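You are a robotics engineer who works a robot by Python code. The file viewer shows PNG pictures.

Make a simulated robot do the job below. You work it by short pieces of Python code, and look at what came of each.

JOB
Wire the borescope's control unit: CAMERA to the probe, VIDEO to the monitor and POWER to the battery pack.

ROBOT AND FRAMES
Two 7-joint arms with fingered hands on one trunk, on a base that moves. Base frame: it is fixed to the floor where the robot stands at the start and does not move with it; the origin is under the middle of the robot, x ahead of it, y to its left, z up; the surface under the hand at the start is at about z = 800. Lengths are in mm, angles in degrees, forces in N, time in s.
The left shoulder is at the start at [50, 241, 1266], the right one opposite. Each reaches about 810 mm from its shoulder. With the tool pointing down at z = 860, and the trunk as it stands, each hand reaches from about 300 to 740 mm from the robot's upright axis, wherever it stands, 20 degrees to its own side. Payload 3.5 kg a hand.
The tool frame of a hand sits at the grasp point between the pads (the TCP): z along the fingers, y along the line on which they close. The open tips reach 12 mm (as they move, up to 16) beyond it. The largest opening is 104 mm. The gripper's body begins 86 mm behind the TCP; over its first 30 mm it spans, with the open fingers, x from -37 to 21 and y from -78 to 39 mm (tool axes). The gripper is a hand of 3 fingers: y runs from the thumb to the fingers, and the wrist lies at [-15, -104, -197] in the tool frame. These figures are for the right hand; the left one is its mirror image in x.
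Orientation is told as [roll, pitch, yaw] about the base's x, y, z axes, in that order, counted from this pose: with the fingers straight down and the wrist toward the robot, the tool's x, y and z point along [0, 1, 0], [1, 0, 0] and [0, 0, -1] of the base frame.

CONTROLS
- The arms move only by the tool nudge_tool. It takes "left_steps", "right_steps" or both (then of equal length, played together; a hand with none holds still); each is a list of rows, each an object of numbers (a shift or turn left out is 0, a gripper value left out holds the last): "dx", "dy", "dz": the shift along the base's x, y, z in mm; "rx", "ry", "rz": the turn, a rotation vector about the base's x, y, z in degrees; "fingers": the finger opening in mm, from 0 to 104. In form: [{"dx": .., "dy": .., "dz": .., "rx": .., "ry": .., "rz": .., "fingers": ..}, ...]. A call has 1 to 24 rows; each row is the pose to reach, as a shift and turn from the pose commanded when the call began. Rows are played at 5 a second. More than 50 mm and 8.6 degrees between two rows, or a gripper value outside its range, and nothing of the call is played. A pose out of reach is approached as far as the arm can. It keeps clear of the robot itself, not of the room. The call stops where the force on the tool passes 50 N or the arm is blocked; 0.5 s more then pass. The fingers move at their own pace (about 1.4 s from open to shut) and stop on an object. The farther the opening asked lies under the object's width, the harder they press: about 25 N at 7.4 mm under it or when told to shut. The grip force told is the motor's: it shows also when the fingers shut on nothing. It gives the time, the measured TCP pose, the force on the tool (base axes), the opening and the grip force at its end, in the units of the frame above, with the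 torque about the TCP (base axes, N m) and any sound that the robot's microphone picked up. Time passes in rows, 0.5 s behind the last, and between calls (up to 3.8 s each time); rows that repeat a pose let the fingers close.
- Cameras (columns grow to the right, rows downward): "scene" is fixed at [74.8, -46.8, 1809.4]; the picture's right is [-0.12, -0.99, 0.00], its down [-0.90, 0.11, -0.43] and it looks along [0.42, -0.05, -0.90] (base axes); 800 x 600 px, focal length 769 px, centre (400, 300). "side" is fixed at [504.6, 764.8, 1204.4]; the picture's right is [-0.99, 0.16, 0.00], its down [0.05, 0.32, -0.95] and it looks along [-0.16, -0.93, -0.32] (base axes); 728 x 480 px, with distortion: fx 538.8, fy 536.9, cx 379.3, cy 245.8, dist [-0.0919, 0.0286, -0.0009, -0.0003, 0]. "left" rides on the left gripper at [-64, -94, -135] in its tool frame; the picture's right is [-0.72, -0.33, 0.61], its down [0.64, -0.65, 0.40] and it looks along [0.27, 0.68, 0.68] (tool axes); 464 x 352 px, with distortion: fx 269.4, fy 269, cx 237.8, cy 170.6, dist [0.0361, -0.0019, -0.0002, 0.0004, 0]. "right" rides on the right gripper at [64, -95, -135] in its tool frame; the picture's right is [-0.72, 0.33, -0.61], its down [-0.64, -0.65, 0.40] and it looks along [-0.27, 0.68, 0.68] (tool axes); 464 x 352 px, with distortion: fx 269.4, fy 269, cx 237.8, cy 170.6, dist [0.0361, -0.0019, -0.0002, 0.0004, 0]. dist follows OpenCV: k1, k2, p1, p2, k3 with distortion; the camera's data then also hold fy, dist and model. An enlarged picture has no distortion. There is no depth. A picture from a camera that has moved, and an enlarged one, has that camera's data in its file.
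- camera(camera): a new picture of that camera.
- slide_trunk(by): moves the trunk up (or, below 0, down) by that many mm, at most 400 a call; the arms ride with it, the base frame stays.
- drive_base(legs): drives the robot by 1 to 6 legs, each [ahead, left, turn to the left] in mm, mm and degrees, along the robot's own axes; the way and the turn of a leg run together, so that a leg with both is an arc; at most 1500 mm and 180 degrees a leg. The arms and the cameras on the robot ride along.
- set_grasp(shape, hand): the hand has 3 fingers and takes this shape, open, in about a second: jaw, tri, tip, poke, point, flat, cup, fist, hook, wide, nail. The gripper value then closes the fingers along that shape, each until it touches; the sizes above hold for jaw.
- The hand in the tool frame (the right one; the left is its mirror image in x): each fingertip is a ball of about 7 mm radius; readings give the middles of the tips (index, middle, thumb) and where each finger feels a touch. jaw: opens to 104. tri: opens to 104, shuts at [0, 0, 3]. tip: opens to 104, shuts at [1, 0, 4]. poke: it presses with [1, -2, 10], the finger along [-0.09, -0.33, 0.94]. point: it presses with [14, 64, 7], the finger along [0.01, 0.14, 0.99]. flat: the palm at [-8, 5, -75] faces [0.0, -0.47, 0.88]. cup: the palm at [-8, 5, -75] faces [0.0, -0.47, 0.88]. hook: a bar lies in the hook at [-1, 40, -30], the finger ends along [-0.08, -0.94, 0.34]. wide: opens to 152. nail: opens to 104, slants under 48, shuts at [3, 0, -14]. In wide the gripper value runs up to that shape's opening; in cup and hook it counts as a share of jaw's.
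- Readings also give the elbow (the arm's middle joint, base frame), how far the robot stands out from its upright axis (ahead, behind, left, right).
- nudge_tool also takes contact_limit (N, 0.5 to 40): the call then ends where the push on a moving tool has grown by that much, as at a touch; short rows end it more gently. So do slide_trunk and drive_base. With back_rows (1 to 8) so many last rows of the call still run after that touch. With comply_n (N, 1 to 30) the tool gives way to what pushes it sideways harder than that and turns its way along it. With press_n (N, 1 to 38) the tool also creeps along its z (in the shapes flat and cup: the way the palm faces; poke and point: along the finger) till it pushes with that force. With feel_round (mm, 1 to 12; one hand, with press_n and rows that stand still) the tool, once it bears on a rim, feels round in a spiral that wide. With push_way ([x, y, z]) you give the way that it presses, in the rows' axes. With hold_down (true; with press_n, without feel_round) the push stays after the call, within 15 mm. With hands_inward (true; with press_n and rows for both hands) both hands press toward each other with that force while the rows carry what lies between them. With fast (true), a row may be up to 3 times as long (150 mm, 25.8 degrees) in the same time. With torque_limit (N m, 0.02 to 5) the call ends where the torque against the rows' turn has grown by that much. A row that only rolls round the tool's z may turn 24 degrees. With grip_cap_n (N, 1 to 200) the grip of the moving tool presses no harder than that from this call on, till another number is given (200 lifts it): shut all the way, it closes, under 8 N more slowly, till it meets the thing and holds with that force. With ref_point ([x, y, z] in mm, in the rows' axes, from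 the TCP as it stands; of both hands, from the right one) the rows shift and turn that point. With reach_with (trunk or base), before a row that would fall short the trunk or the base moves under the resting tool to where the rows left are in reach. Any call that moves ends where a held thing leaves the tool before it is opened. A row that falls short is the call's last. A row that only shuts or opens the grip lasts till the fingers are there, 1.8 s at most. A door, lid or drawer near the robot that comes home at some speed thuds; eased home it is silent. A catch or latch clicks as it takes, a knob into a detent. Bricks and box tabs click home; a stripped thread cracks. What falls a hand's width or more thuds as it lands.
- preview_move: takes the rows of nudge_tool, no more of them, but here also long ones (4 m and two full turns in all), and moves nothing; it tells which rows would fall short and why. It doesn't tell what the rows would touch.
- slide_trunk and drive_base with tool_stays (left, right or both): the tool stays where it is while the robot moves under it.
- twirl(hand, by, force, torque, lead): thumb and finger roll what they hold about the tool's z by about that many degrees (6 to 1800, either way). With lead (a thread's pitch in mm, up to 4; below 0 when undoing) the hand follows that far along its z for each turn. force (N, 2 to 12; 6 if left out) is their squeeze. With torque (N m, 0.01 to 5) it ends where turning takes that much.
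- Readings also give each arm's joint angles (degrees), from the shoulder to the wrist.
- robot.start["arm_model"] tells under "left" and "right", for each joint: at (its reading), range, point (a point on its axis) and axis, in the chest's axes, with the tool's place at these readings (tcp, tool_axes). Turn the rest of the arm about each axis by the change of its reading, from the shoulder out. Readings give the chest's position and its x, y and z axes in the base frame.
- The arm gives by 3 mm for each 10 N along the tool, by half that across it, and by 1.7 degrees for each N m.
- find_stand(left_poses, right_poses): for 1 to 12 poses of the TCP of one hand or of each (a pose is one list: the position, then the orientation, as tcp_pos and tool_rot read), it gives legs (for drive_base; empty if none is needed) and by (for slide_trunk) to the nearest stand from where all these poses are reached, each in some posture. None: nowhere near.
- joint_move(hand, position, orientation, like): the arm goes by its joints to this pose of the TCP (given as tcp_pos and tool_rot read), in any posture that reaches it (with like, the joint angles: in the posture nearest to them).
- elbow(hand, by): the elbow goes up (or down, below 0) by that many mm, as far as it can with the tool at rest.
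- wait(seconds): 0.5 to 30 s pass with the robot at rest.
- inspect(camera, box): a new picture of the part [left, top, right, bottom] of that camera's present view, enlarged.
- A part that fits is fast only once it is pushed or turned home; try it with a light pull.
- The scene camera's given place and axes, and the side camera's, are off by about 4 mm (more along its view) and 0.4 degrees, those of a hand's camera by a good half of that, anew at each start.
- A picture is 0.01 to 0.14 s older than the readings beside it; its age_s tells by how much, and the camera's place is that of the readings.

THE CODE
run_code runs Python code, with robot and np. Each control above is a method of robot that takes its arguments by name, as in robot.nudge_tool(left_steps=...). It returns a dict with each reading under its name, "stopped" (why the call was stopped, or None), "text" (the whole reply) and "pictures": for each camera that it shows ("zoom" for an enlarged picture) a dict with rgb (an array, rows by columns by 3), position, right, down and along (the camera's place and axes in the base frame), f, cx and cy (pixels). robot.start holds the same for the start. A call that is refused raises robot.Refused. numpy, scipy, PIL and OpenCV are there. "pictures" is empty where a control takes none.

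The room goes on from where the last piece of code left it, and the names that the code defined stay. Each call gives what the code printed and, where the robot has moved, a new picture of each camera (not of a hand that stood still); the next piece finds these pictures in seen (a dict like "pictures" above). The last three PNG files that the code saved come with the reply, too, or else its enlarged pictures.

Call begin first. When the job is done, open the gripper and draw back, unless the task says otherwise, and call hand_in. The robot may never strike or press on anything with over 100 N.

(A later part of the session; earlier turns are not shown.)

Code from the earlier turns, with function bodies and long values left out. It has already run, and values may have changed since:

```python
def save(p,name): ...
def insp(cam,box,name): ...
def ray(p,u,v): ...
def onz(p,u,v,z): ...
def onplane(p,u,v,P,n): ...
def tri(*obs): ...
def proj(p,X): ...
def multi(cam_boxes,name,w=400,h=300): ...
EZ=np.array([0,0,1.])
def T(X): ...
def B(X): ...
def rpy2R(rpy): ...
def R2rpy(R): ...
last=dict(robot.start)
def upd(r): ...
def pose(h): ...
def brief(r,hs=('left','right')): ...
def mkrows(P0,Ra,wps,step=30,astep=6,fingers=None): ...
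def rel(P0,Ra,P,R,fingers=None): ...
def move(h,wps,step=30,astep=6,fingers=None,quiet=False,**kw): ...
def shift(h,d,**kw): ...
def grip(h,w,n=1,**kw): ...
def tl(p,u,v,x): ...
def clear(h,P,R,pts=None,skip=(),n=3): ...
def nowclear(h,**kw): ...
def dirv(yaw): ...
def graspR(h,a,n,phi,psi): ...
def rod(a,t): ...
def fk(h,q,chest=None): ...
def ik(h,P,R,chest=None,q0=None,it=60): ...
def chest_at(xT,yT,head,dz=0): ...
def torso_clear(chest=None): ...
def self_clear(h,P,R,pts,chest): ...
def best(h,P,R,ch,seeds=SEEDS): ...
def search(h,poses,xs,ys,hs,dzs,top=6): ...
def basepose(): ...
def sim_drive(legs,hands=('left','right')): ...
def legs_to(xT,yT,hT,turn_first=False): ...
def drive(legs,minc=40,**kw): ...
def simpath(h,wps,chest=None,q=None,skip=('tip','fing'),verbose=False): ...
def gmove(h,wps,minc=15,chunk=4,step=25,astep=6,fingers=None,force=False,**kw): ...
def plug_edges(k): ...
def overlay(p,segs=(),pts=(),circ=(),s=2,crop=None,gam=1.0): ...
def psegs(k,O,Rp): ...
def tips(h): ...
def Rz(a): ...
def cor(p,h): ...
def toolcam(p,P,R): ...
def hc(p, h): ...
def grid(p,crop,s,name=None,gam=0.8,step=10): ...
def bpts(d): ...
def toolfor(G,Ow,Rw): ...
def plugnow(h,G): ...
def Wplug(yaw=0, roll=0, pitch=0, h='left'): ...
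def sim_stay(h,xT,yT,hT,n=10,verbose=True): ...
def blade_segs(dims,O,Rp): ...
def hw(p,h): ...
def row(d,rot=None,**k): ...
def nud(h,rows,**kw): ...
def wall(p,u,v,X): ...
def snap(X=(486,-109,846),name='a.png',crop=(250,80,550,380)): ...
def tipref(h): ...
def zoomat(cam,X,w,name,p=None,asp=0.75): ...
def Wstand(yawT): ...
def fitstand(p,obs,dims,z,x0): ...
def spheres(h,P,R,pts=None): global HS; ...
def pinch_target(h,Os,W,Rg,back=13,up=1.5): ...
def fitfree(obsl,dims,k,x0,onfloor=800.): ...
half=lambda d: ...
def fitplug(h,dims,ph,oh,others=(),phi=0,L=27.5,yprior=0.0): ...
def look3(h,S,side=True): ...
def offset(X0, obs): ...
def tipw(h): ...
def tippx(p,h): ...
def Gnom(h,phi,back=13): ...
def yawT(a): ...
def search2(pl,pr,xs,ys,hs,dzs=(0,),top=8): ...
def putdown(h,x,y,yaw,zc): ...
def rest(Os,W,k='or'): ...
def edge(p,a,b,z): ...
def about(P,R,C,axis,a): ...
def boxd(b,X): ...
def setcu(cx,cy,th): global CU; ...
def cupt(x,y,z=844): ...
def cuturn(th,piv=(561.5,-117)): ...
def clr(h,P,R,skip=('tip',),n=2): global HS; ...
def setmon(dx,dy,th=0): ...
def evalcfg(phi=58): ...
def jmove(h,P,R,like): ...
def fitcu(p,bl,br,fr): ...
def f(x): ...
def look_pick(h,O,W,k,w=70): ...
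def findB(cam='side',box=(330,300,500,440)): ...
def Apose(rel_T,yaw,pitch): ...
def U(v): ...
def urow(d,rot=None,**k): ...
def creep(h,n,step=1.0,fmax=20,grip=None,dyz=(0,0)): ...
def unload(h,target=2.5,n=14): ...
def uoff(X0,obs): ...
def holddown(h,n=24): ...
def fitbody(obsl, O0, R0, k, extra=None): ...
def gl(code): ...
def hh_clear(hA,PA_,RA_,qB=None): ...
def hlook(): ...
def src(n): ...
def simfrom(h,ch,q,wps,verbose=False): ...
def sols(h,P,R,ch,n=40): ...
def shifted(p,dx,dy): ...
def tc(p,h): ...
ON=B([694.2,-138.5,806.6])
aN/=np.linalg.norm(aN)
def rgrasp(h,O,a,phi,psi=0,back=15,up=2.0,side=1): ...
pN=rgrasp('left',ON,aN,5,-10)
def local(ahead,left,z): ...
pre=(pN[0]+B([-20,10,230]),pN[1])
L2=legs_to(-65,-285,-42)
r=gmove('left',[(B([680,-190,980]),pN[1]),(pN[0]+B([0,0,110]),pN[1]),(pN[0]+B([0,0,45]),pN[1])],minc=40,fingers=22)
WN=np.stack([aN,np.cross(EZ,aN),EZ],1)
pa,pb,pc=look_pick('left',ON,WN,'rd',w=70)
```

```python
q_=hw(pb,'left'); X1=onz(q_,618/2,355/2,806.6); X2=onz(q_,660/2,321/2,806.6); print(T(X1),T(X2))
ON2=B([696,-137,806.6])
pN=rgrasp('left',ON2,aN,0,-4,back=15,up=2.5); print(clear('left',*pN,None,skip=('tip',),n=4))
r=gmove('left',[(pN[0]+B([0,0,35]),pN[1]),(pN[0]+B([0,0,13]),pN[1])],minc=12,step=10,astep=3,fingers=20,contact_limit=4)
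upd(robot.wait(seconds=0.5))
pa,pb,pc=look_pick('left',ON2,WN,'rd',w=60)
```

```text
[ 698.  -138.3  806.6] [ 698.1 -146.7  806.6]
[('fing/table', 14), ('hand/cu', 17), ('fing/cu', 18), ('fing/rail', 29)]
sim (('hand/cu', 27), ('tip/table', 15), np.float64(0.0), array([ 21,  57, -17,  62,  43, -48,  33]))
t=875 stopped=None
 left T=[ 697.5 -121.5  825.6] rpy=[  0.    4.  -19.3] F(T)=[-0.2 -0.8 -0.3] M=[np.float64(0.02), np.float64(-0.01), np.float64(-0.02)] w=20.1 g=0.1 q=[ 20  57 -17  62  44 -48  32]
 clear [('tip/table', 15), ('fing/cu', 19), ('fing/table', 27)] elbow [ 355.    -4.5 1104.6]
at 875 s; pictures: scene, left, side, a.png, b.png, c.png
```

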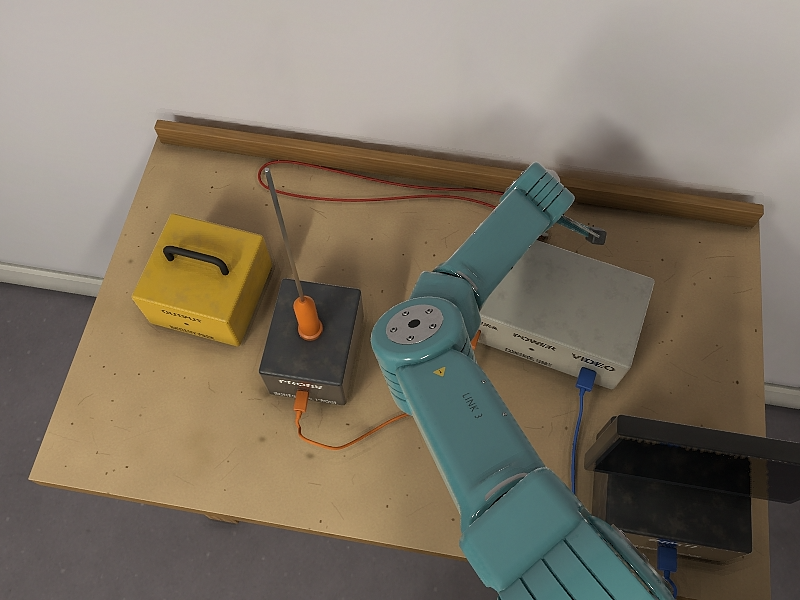

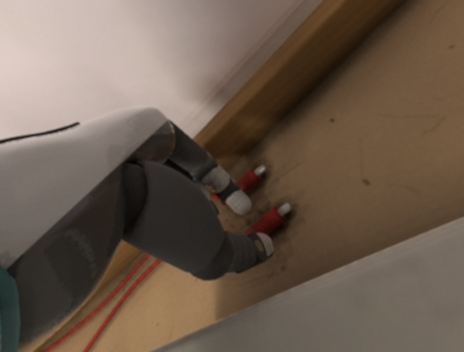

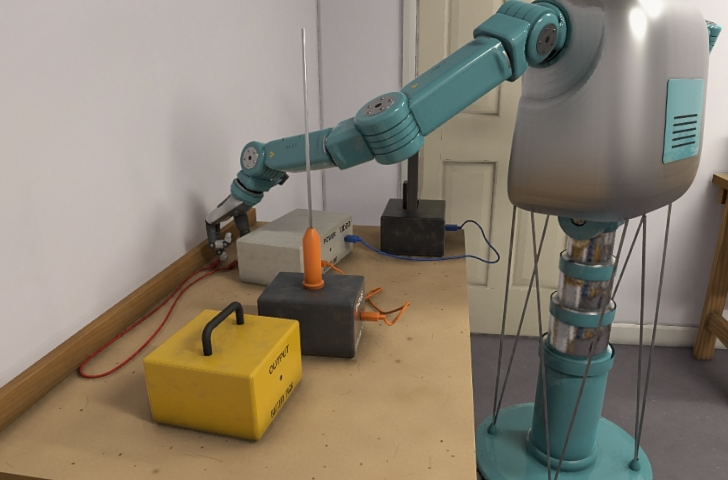

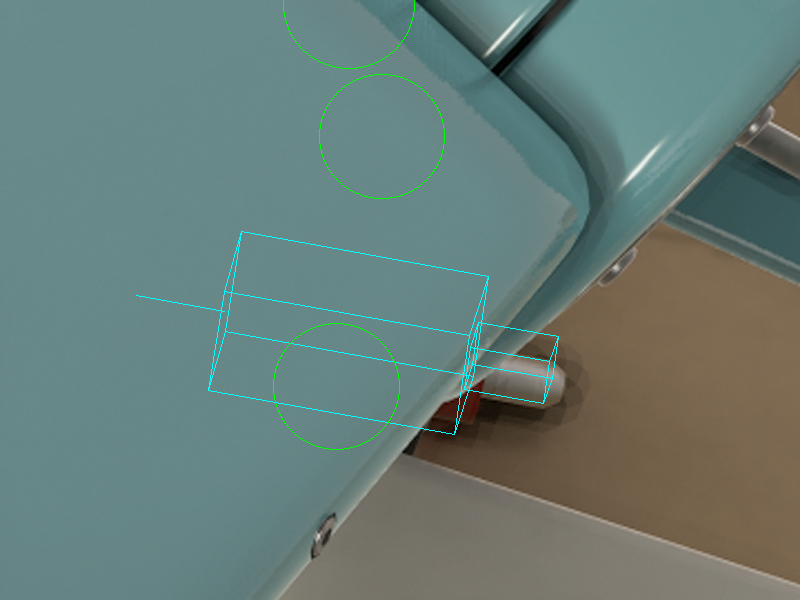

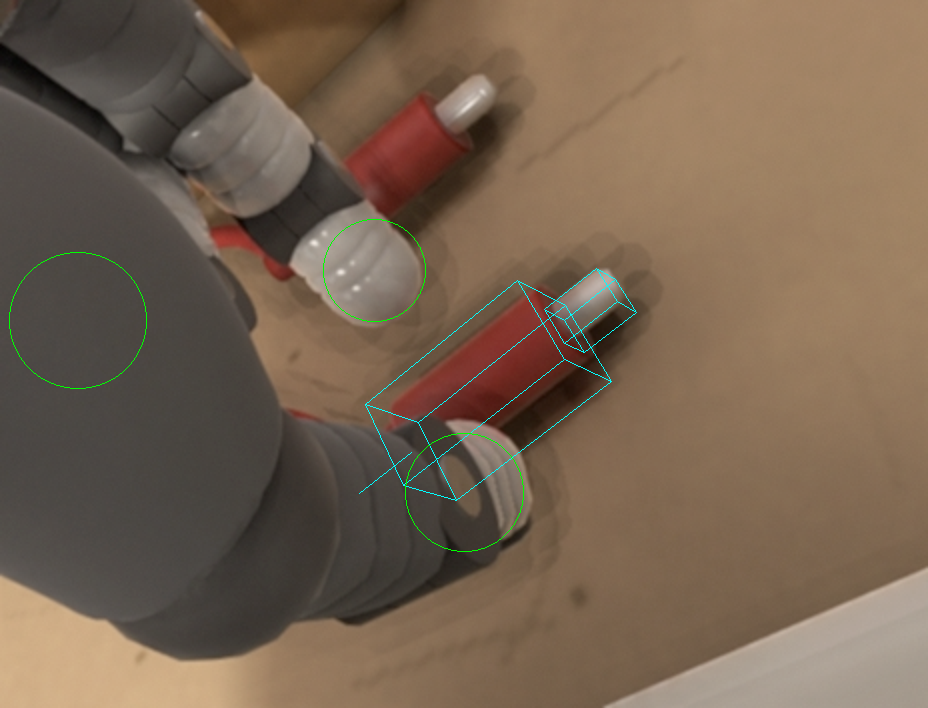

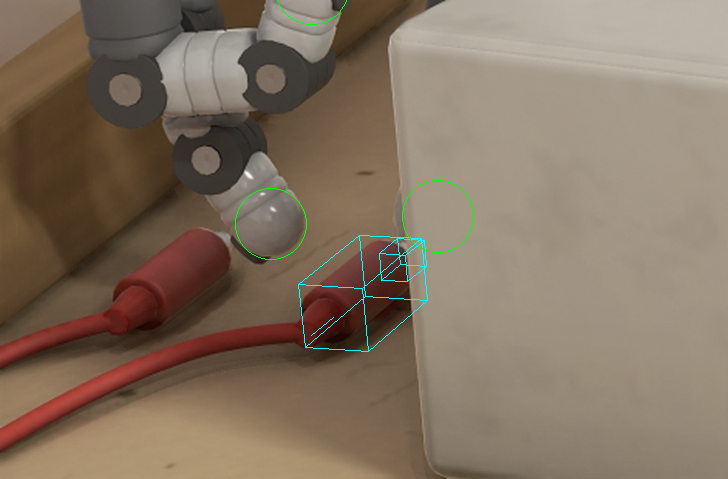

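```python
r=nud('left',[row([0,0,-1.0*i]) for i in range(1,19)],contact_limit=2)
print([T(c) for c,_ in tips('left')])
```

```text
t=879 stopped=stopped in row 16 (left hand): the force on the tool changed by as much as was asked; the commanded pose now lies on the row's line, as far along as the tool got
 left T=[ 697.9 -120.3  814.7] rpy=[  0.    4.  -19.3] F(T)=[-0.2 -0.2  0.6] M=[np.float64(0.01), np.float64(0.01), np.float64(0.04)] w=20.1 g=0.1 q=[ 22  55 -17  59  43 -46  31]
   left_touch [[-2.8, 19.6, 12.4], None, None]
[array([ 714.9, -121.9,  809.1]), array([ 697.3, -111.6,  861.9]), array([ 679.3, -119.5,  813.1])]
at 879 s; pictures: scene, left, side
```

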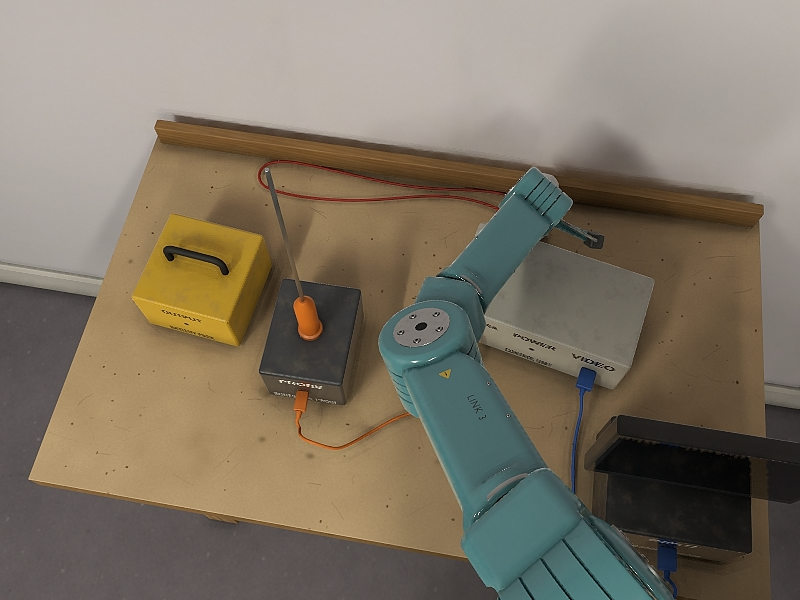

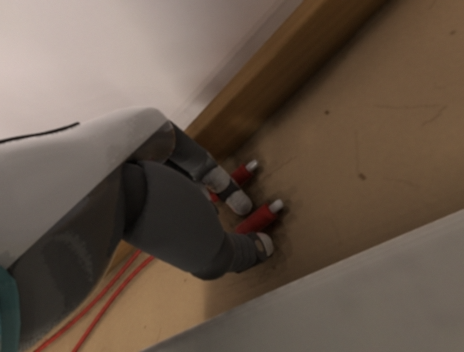

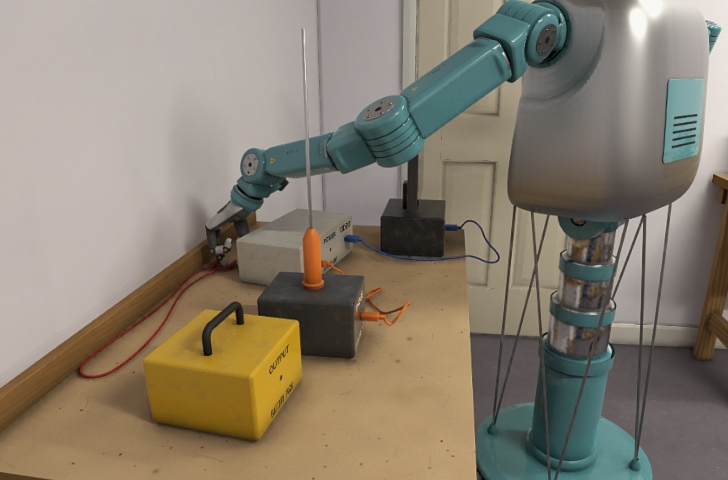

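```python
P,R=pose('left'); C=tips('left')[0][0]
rows=[]
for a in (1,2,3,4,5):
    P2,R2=about(P,R,C,R[:,0],-a); rows.append(rel(P,R,P2+0.3*EZ,R2,None))
print([T(P2+R2@np.array(t)) for t in last['left_fingertips']],clear('left',P2,R2,None,skip=('tip',),n=3))
r=nud('left',rows+[rows[-1]],contact_limit=3)
print([T(c) for c,_ in tips('left')])
```

```text
[array([ 714.9, -121.9,  809.1]), array([ 692.7, -111.4,  860.1]), array([ 679.1, -119.5,  810. ])] [('hand/cu', 9), ('fing/cu', 11), ('fing/table', 16)]
t=881 stopped=None
 left T=[ 697.8 -122.5  812.9] rpy=[  0.   -1.  -19.3] F(T)=[-0.2 -0.5  1.6] M=[np.float64(0.06), np.float64(0.06), np.float64(0.0)] w=20.1 g=0.0 q=[ 16  56 -15  64  36 -42  39]
   left_touch [None, None, [-4.2, -20.9, 12.0]]
[array([ 715.2, -124.1,  808.8]), array([ 693.1, -113.5,  859.8]), array([ 679.4, -121.6,  809.7])]
at 881 s; pictures: scene, left, side
```

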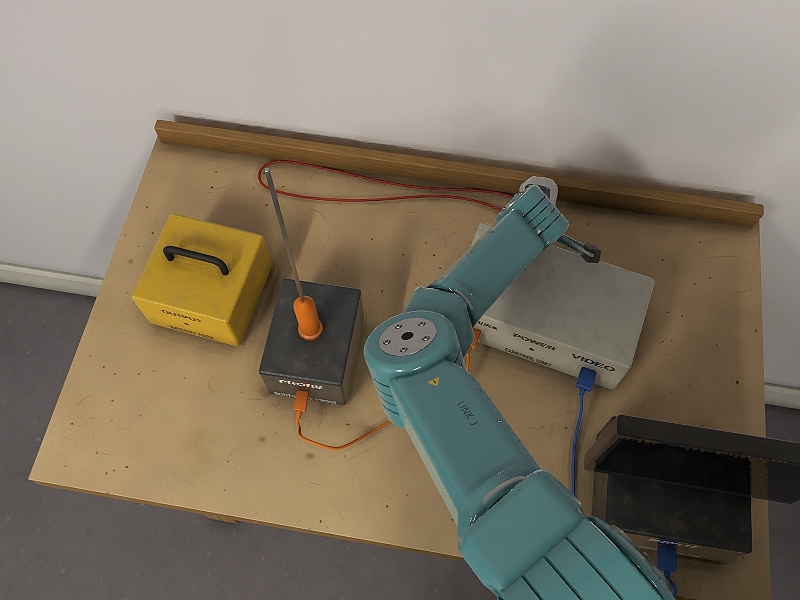

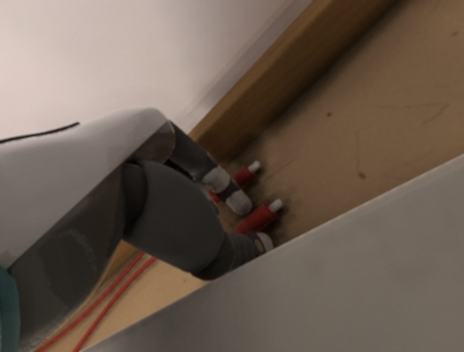

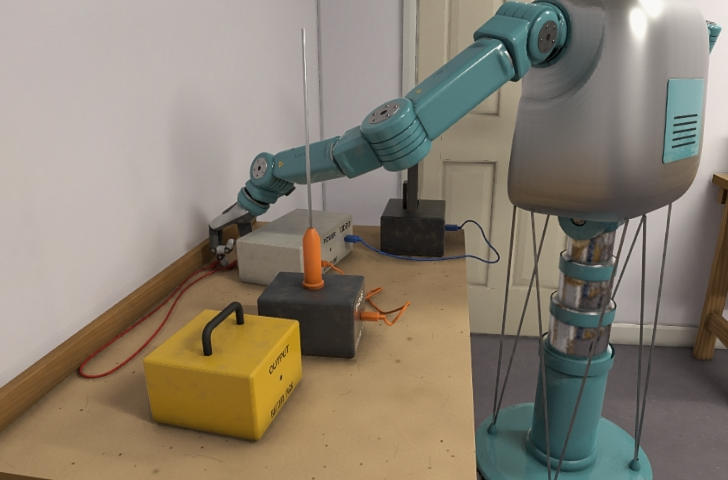

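```python
r=nud('left',[row([0,0,0.6],fingers=f) for f in (20,16,12,8,4,0,0,0,0)],grip_cap_n=6)
print(last['left_fingertips'])
r=nud('left',[row([0,0,d],fingers=0) for d in (2,5,8,8,8)])
print(last['left_fingertips'])
pb=insp('left',[215,175,305,255],'b.png'); grid(pb,(0,0,464,354),2,'b.png',gam=0.7)
pc=zoomat('side',ON2+10*EZ+B([0,15,0]),40,'c.png')
```

```text
t=883 stopped=None
 left T=[ 697.8 -122.6  813.2] rpy=[  0.   -1.1 -19.3] F(T)=[-0.3  0.   0.4] M=[np.float64(0.03), np.float64(0.01), np.float64(0.01)] w=13.4 g=5.8 q=[ 16  56 -15  65  36 -42  39]
   left_mean force [-0.2 -0.1  0.7]
   left_touch [[-1.5, 4.4, 5.5], None, [-1.2, -5.9, 4.0]]
[[-0.8, 9.7, 1.9], [8.1, -2.8, -58.2], [0.0, -11.5, 1.8]]
t=884 stopped=stopped in row 5 (left hand): the held thing left the tool; the commanded pose is now the measured one
 left T=[ 696.9 -121.8  821.2] rpy=[  0.   -1.  -19.3] F(T)=[-0.6  0.1  0.6] M=[np.float64(0.01), np.float64(0.0), np.float64(-0.02)] w=0.0 g=4.8 q=[ 15  57 -14  66  37 -43  40]
   left_mean force [-1.   0.6 -0. ]
   left_touch [[-1.2, 1.6, 6.9], None, None]
[[-0.9, 6.0, 4.7], [8.8, -3.7, -47.5], [0.6, -7.2, 3.0]]
at 884 s; pictures: scene, left, side, b.png, c.png
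```

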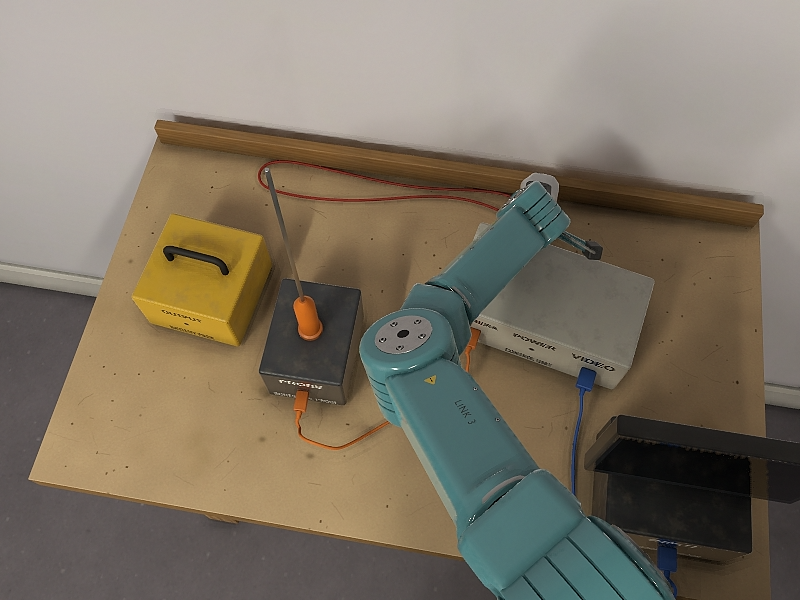

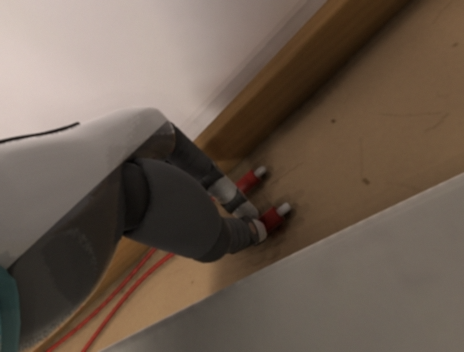

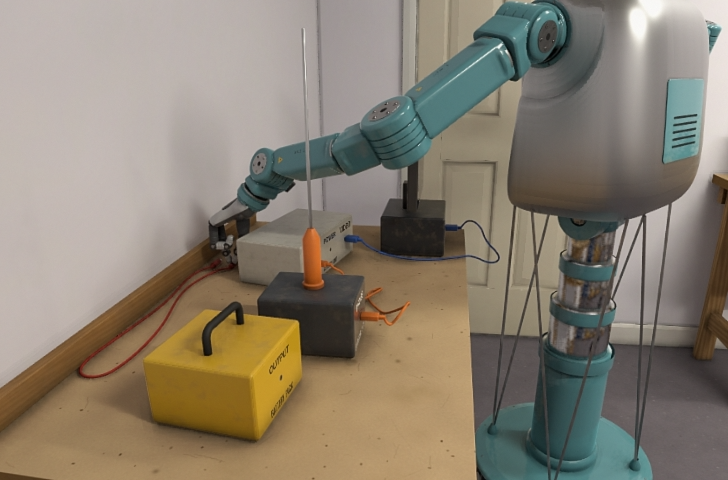

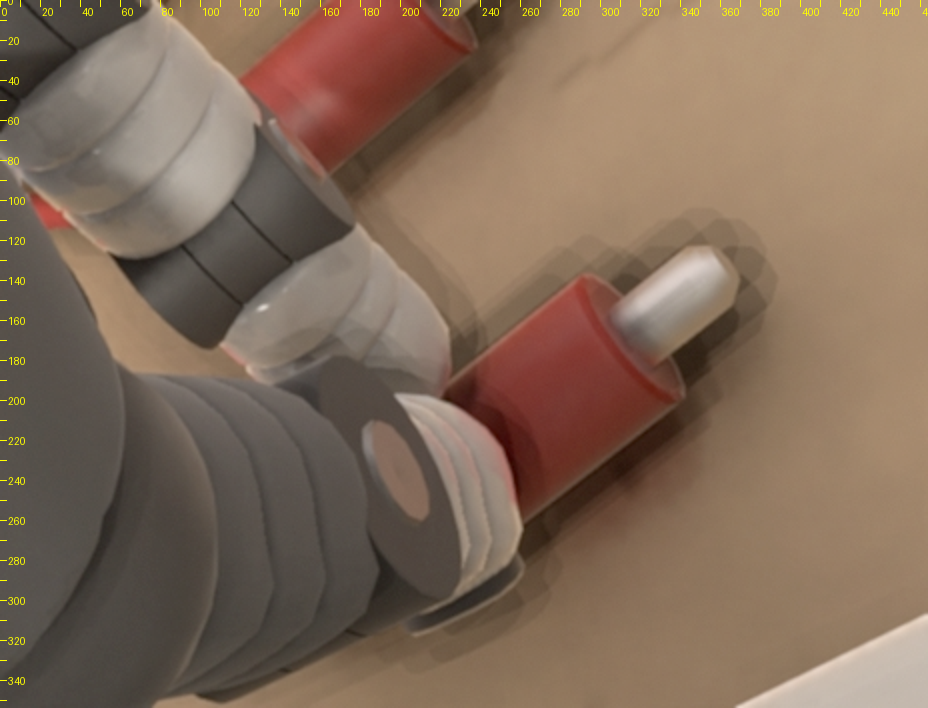

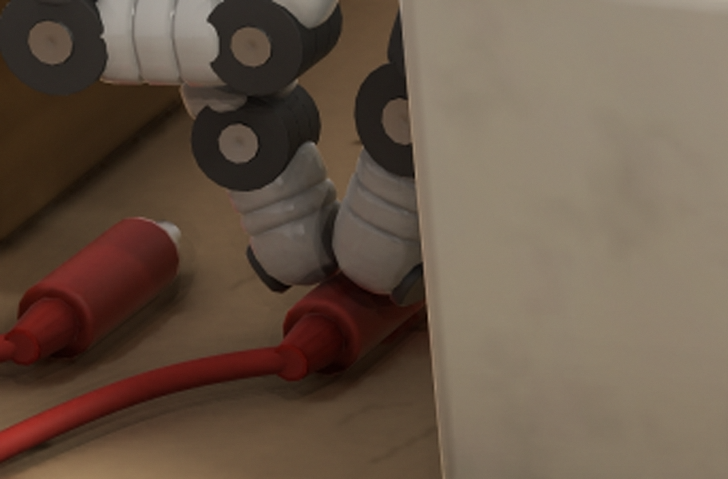

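```python
r=nud('left',[row([0,0,d],fingers=8) for d in (10,25,45,70,100,120)])
r=upd(robot.set_grasp(shape='nail',hand='left')); print(r['left_width'],r['left_fingertips'])
for w in (40,23,13,0):
    r=grip('left',w,4); print(w,r['left_width'],r['left_fingertips'],r['left_gripper_force'])
    if w in (23,13):
        P,R=pose('left'); pz_=zoomat('side',P+20*EZ,60,'a.png' if w==23 else 'b.png'); overlay(pz_,pts=[P],circ=tips('left'),s=1,gam=0.8).save('a.png' if w==23 else 'b.png')
r=grip('left',23,3)
pr=zoomat('left',ON2,100,'c.png')
```

```text
t=886 stopped=None
 left T=[ 697.  -122.6  941.7] rpy=[  0.   -1.1 -19.3] F(T)=[-0.5  0.2  0.3] M=[np.float64(0.0), np.float64(0.04), np.float64(0.02)] w=7.0 g=0.1 q=[  9  71  -6  84  46 -56  44]
91.6 [[0.7, 57.4, 2.0], [8.8, -3.7, -47.5], [-1.5, -58.3, 1.5]]
40 40.8 [[-0.4, 28.2, -14.3], [8.8, -3.7, -47.5], [-0.9, -27.9, -14.6]] 0.2
23 22.9 [[-2.3, 18.6, -14.0], [8.8, -3.7, -47.5], [-1.7, -18.8, -14.7]] 0.0
13 12.5 [[-3.2, 14.7, -13.2], [8.8, -3.7, -47.5], [-2.0, -13.6, -15.2]] 0.0
0 0.4 [[-5.1, 3.0, -14.5], [9.3, -3.9, -55.5], [-1.8, -6.9, -15.4]] 6.5
at 895 s; pictures: scene, left, side, a.png, b.png, c.png
```

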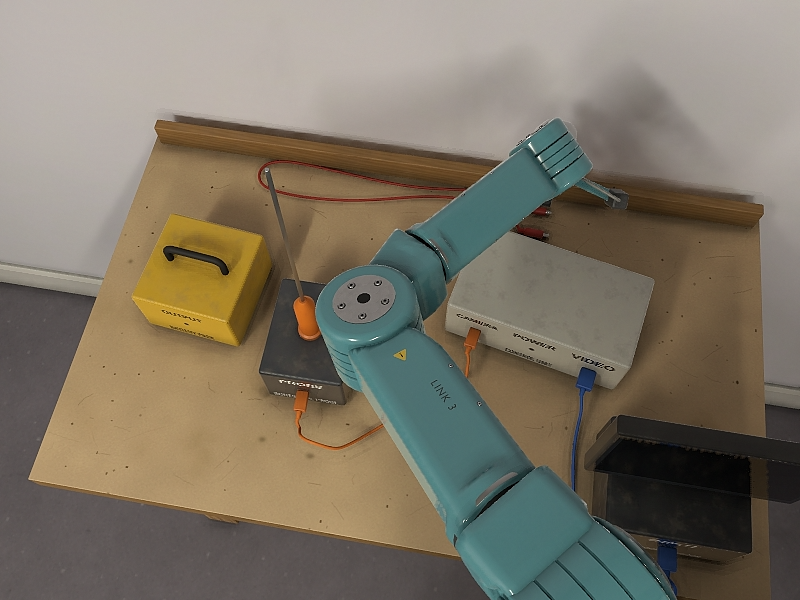

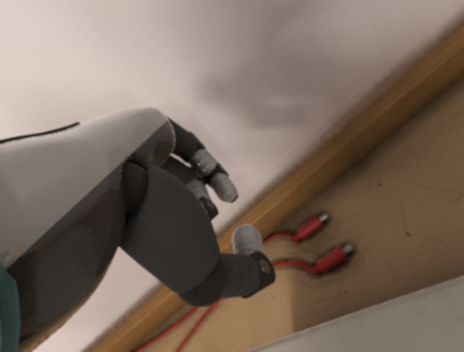

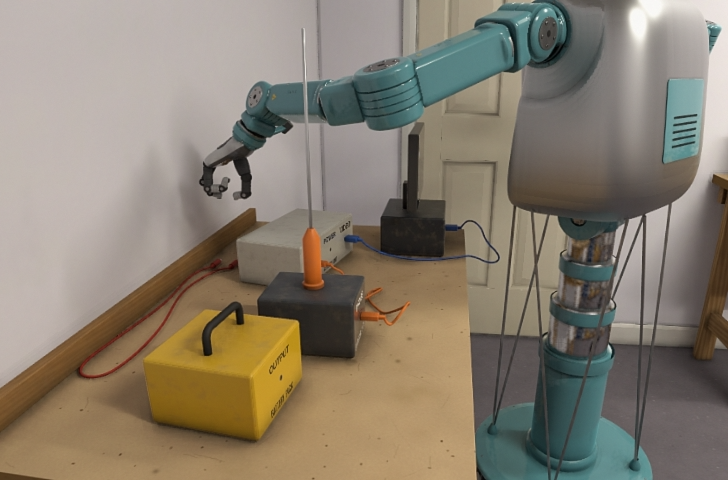

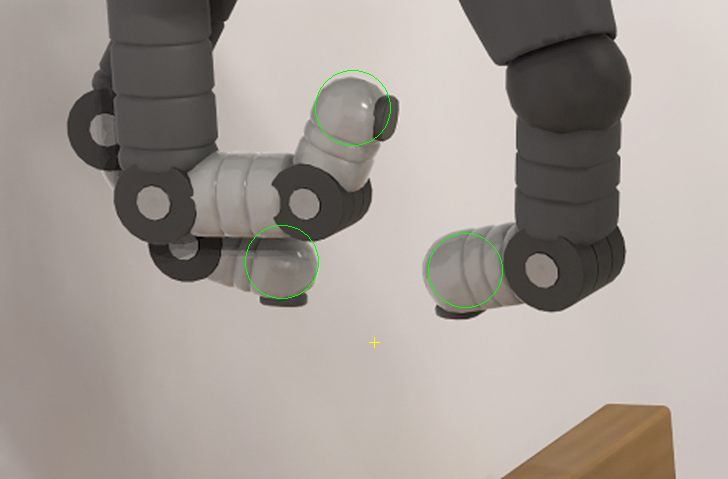

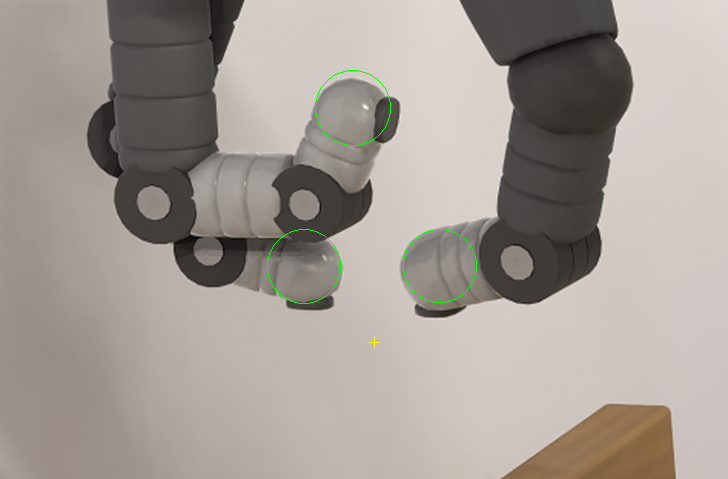

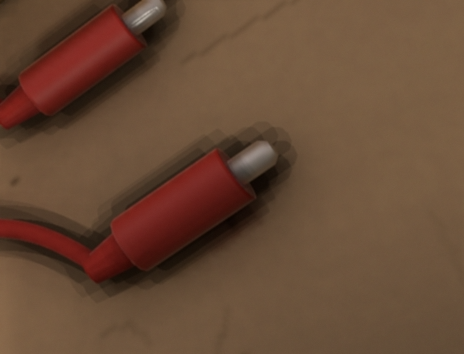

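```python
r=upd(robot.set_grasp(shape='tip',hand='left')); r=grip('left',20,4); print(r['left_fingertips'])
pN=rgrasp('left',ON2+B([0.5,-1,0]),aN,0,1,back=15,up=2.5)
r=gmove('left',[(pN[0]+B([0,0,60]),pN[1]),(pN[0]+B([0,0,14]),pN[1])],minc=8,step=15,astep=3,fingers=20,contact_limit=4)
r=nud('left',[row([0,0,-1.0*i]) for i in range(1,19)],contact_limit=2)
print([T(c) for c,_ in tips('left')])
r=nud('left',[row([0,0,0])]*10,press_n=4.5)
print(last['left_fingertips'],[T(c) for c,_ in tips('left')])
pa,pb,pc=look_pick('left',ON2,WN,'rd',w=50)
```

```text
[[0.0, 17.0, 3.5], [8.8, -2.8, -46.8], [0.1, -18.5, 3.3]]
sim (('hand/cu', 21), ('fing/cu', 15), np.float64(0.0), array([ 15,  57, -14,  67,  37, -44,  40]))
t=905 stopped=None
 left T=[ 697.4 -122.2  825.7] rpy=[  0.   -1.1 -19.3] F(T)=[ 0.1  0.6 -0.1] M=[np.float64(0.02), np.float64(-0.01), np.float64(-0.01)] w=19.7 g=0.0 q=[ 14  57 -13  67  36 -44  39]
 clear [('fing/cu', 13), ('tip/table', 15), ('hand/cu', 19)] elbow [ 345.1    8.8 1099.4]
t=908 stopped=stopped in row 15 (left hand): the force on the tool changed by as much as was asked; the commanded pose now lies on the row's line, as far along as the tool got
 left T=[ 697.1 -124.   812.4] rpy=[  0.   -1.  -19.3] F(T)=[-0.3 -0.3 -0.3] M=[np.float64(0.01), np.float64(0.01), np.float64(0.0)] w=19.6 g=0.0 q=[ 16  55 -14  65  36 -42  38]
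   left_touch [None, None, [-2.7, -21.1, 11.3]]
[array([ 714.1, -124.8,  809.2]), array([ 693.9, -115.1,  859.1]), array([ 678.7, -123.1,  808.8])]
t=910 stopped=None
 left T=[ 700.8 -123.   813.1] rpy=[ -0.1  -1.3 -19.3] F(T)=[ 1.5 -0.5  4.6] M=[np.float64(0.0), np.float64(0.09), np.float64(0.05)] w=19.5 g=0.1 q=[ 16  55 -14  64  36 -42  38]
   left_mean force [-0.1 -0.1  3.8]
   left_touch [None, None, [-3.6, -20.0, 12.4]]
[[0.0, 17.0, 3.5], [8.3, -2.8, -46.5], [-0.1, -16.6, 2.8]] [array([ 717.9, -123.8,  810. ]), array([ 697.4, -114.4,  859.5]), array([ 684.3, -122.3,  809.9])]
at 910 s; pictures: scene, left, side, a.png, b.png, c.png
```

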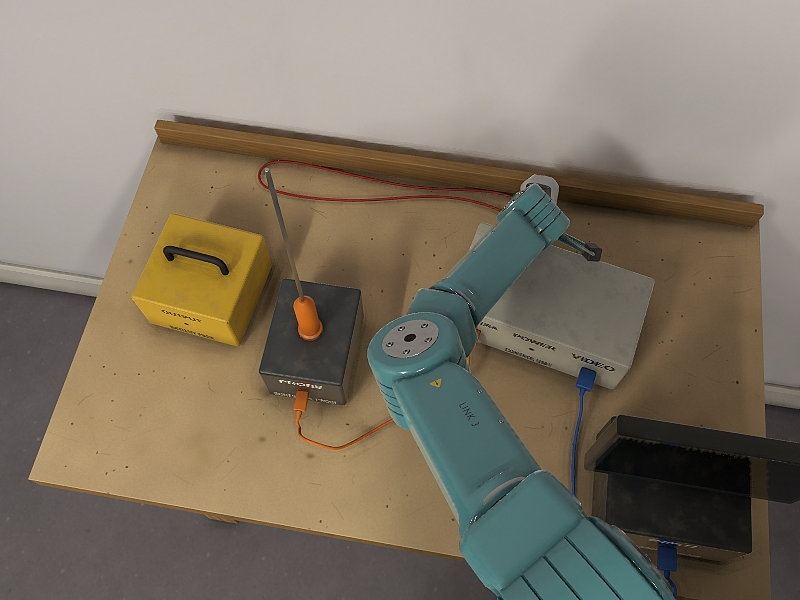

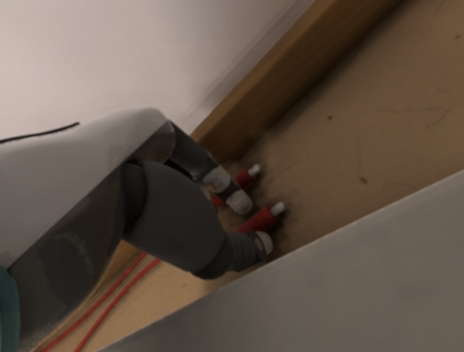

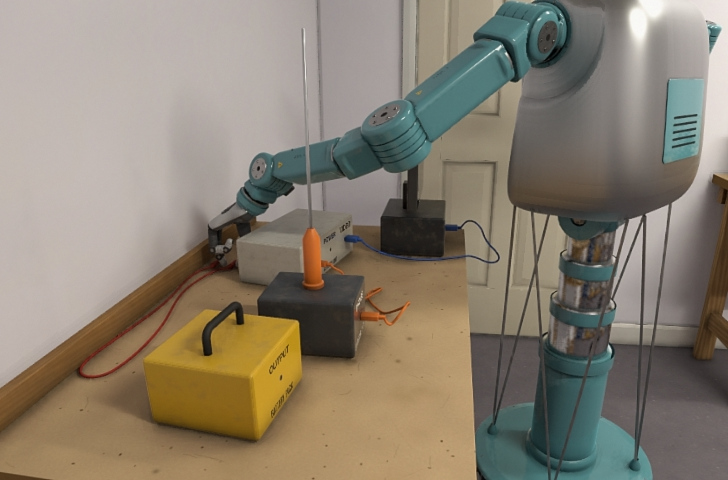

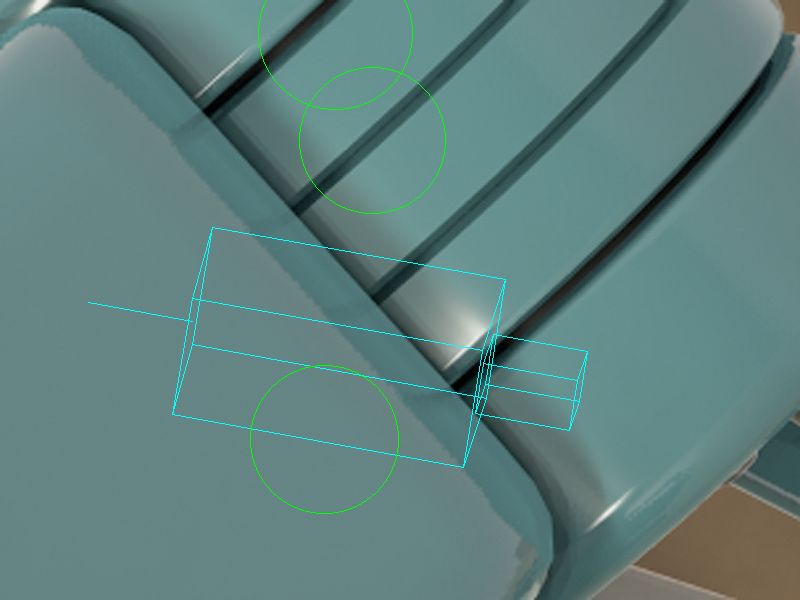

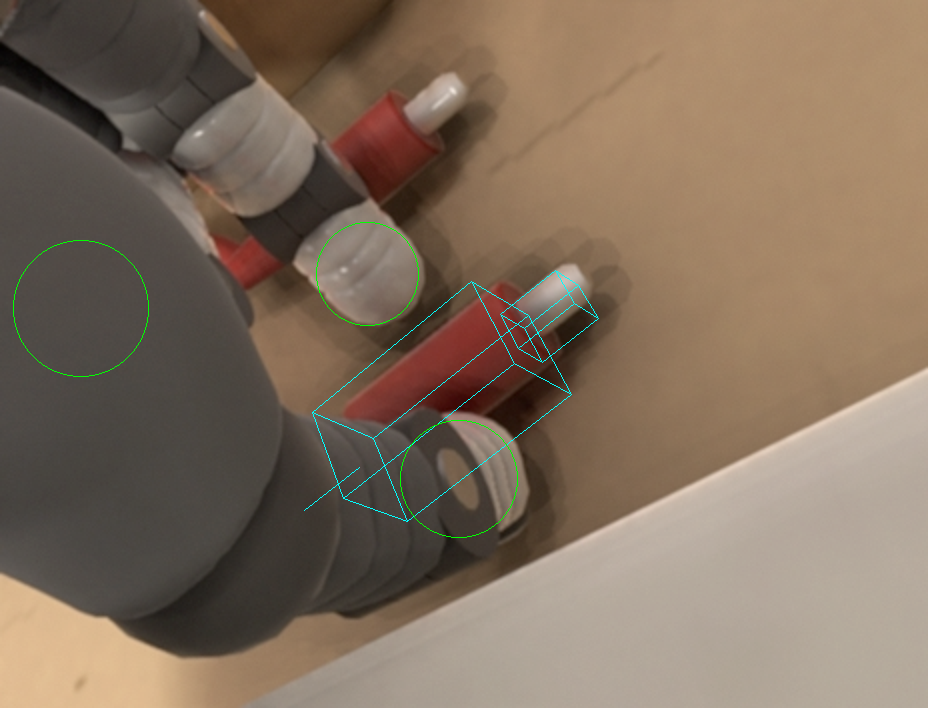

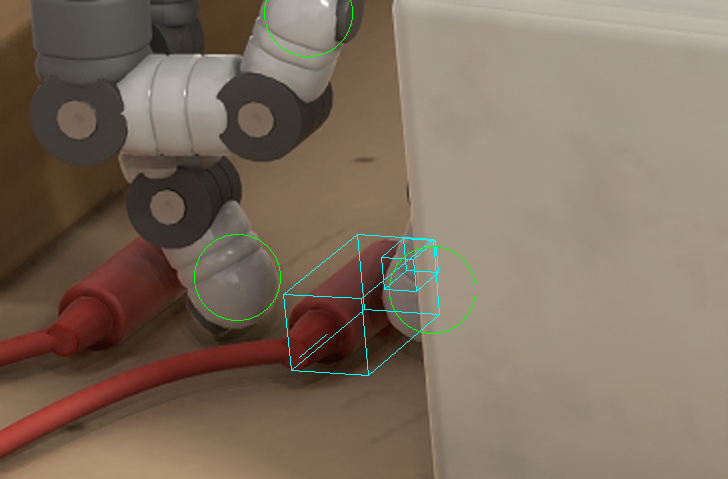

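```python
r=nud('left',[row([0,0,2.5]),row([-3,0,2.5],rot=[0,1.5,0]),row([-3,0,2.5],rot=[0,1.5,0])])
print([T(c) for c,_ in tips('left')])
r=nud('left',[row([0,0,-0.7*i]) for i in range(1,10)],contact_limit=2)
print([T(c) for c,_ in tips('left')])
r=nud('left',[row([0,0,0])]*5+[row([0,0,0],fingers=0)]*8,press_n=4,grip_cap_n=4)
print(last['left_fingertips'],[T(c) for c,_ in tips('left')])
pa,pb,pc=look_pick('left',ON2,WN,'rd',w=50)
```

```text
t=911 stopped=None
 left T=[ 694.9 -121.7  812.7] rpy=[ -0.4   0.3 -19.3] F(T)=[ 0.2 -1.   3. ] M=[np.float64(0.03), np.float64(-0.03), np.float64(-0.01)] w=19.4 g=0.0 q=[ 16  56 -14  64  38 -43  37]
   left_touch [[-2.9, 19.2, 12.7], None, None]
[array([ 711.9, -122.6,  809.1]), array([ 692.8, -113. ,  859.2]), array([ 675.5, -120.2,  808.8])]
t=913 stopped=stopped in row 3 (left hand): the force on the tool changed by as much as was asked; the commanded pose now lies on the row's line, as far along as the tool got
 left T=[ 694.5 -122.1  812.6] rpy=[ -0.4   0.2 -19.3] F(T)=[ 0.2 -0.5  1.7] M=[np.float64(0.0), np.float64(-0.02), np.float64(-0.02)] w=18.4 g=0.1 q=[ 16  56 -14  64  38 -43  37]
   left_touch [[-2.6, 17.2, 13.2], None, None]
[array([ 710.8, -122.9,  808.5]), array([ 692.3, -113.3,  859.1]), array([ 675.3, -121.9,  810.5])]
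t=915 stopped=None
 left T=[ 695.4 -121.3  812.4] rpy=[ -0.4   0.2 -19.3] F(T)=[0.1 1.4 2.2] M=[np.float64(-0.05), np.float64(-0.02), np.float64(0.01)] w=9.8 g=4.1 q=[ 16  55 -14  64  38 -43  37]
   left_mean force [-0.4  0.1  3.5]
   left_touch [[-1.5, 9.6, 8.2], None, [-0.1, -5.0, 4.0]]
[[-1.3, 11.3, 4.1], [7.9, -3.3, -53.4], [0.0, -10.4, 3.3]] [array([ 706.6, -123.1,  808.3]), array([ 692.7, -112.9,  865.8]), array([ 685. , -120.8,  809.1])]
at 915 s; pictures: scene, left, side, a.png, b.png, c.png
```

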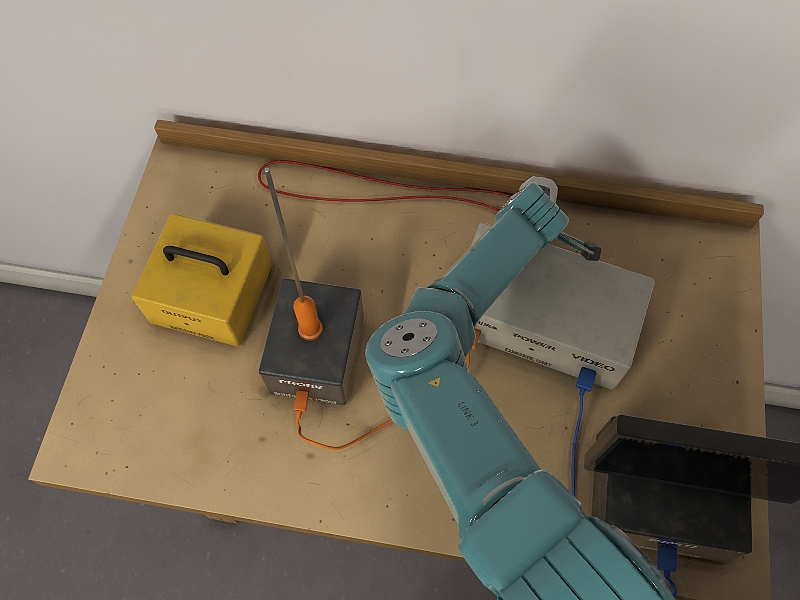

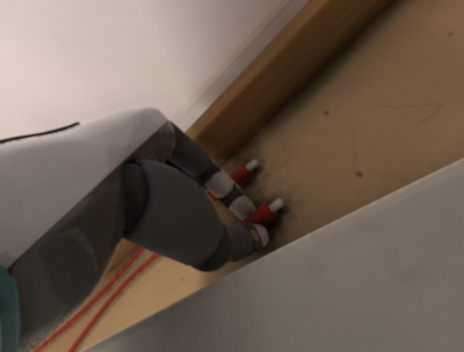

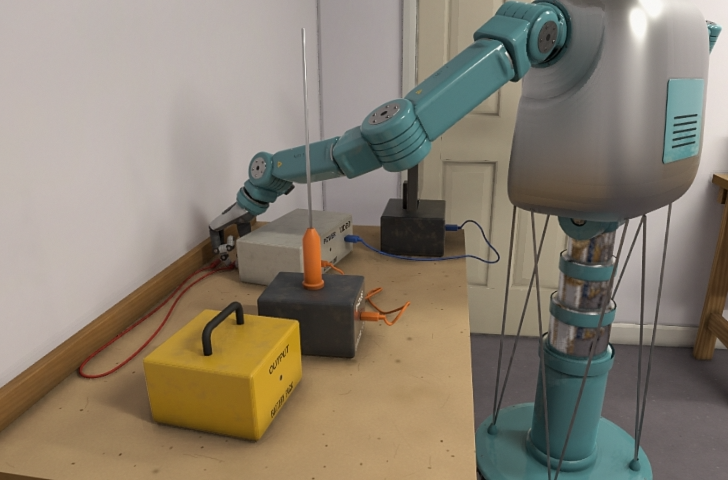

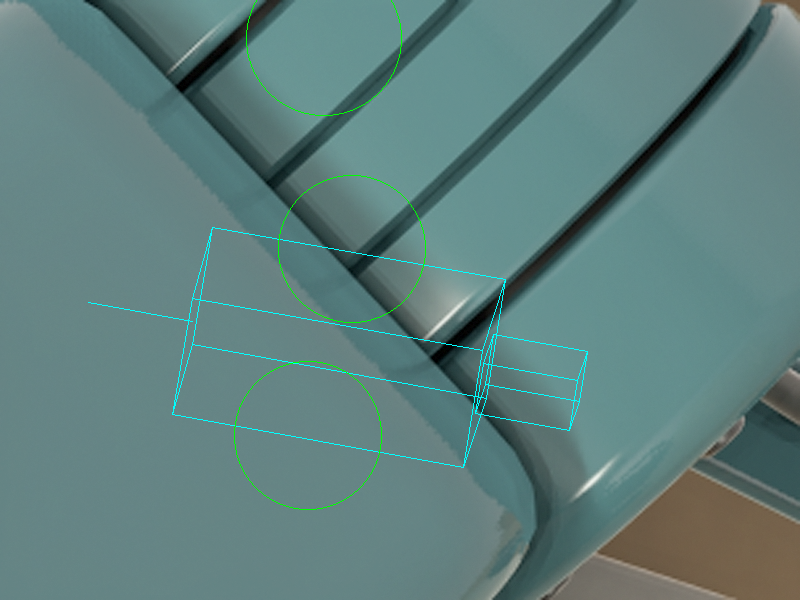

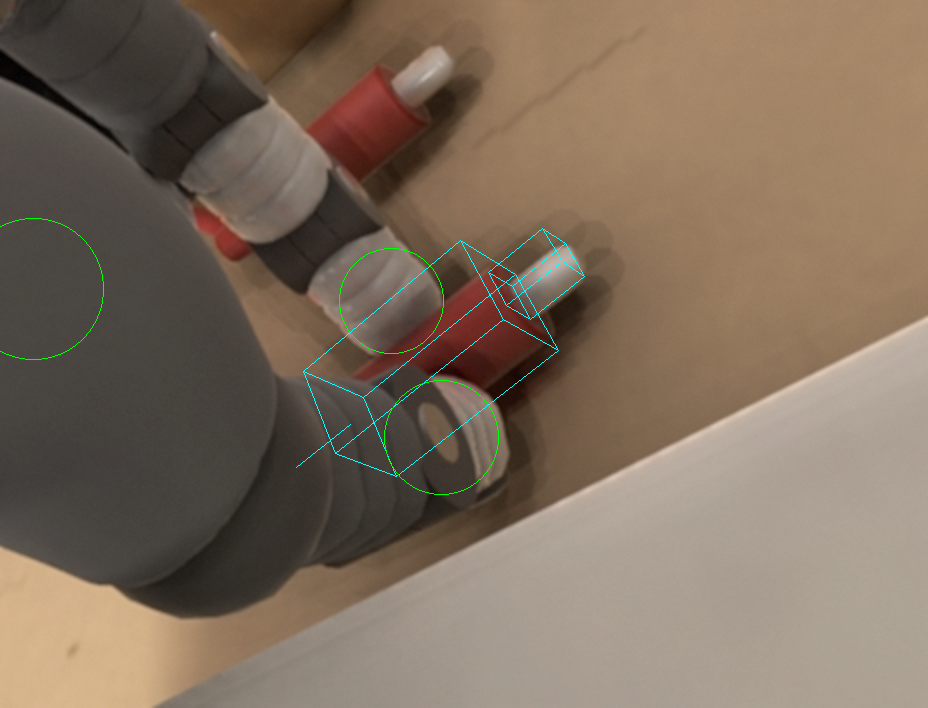

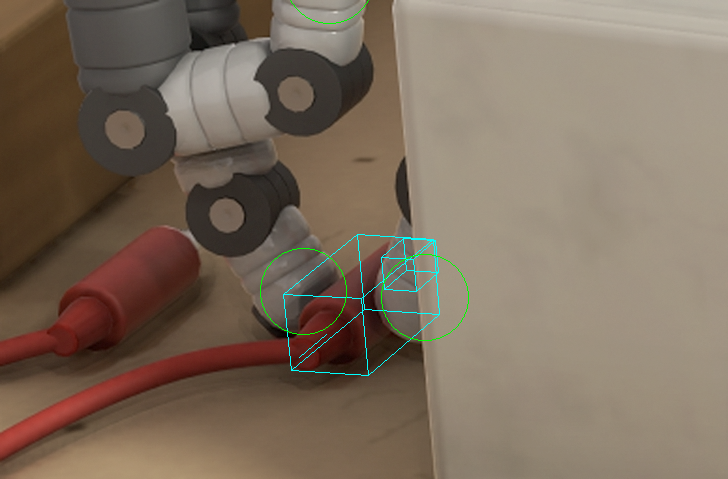

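```python
r=nud('left',[row([0,0,d],fingers=0) for d in (3,7,11,11,11)])
print(last['left_fingertips'])
r=upd(robot.wait(seconds=1.5)); print(r['left_width'],r['left_fingertips'],r['left_touch'],r['left_gripper_force'])
pb=insp('left',[215,175,305,255],'b.png'); grid(pb,(0,0,464,354),2,'b.png',gam=0.7)
pc=zoomat('side',ON2+10*EZ+B([0,15,0]),40,'c.png')
```

```text
t=916 stopped=None
 left T=[ 695.7 -122.8  821. ] rpy=[ -0.3   0.2 -19.3] F(T)=[ 0.3 -0.  -0.4] M=[np.float64(0.01), np.float64(0.02), np.float64(-0.02)] w=9.5 g=4.0 q=[ 16  56 -14  66  38 -44  37]
   left_mean force [0.1 0.2 0.3]
   left_touch [[-1.1, 5.9, 4.5], None, [0.4, -5.2, 3.5]]
[[-1.3, 11.3, 4.1], [7.9, -3.3, -53.4], [0.0, -10.4, 3.3]]
9.5 [[-1.3, 11.3, 4.1], [7.9, -3.3, -53.4], [0.0, -10.4, 3.3]] [[-1.0, 6.0, 5.0], None, [0.4, -5.4, 4.0]] 4.0
at 918 s; pictures: scene, left, side, b.png, c.png
```

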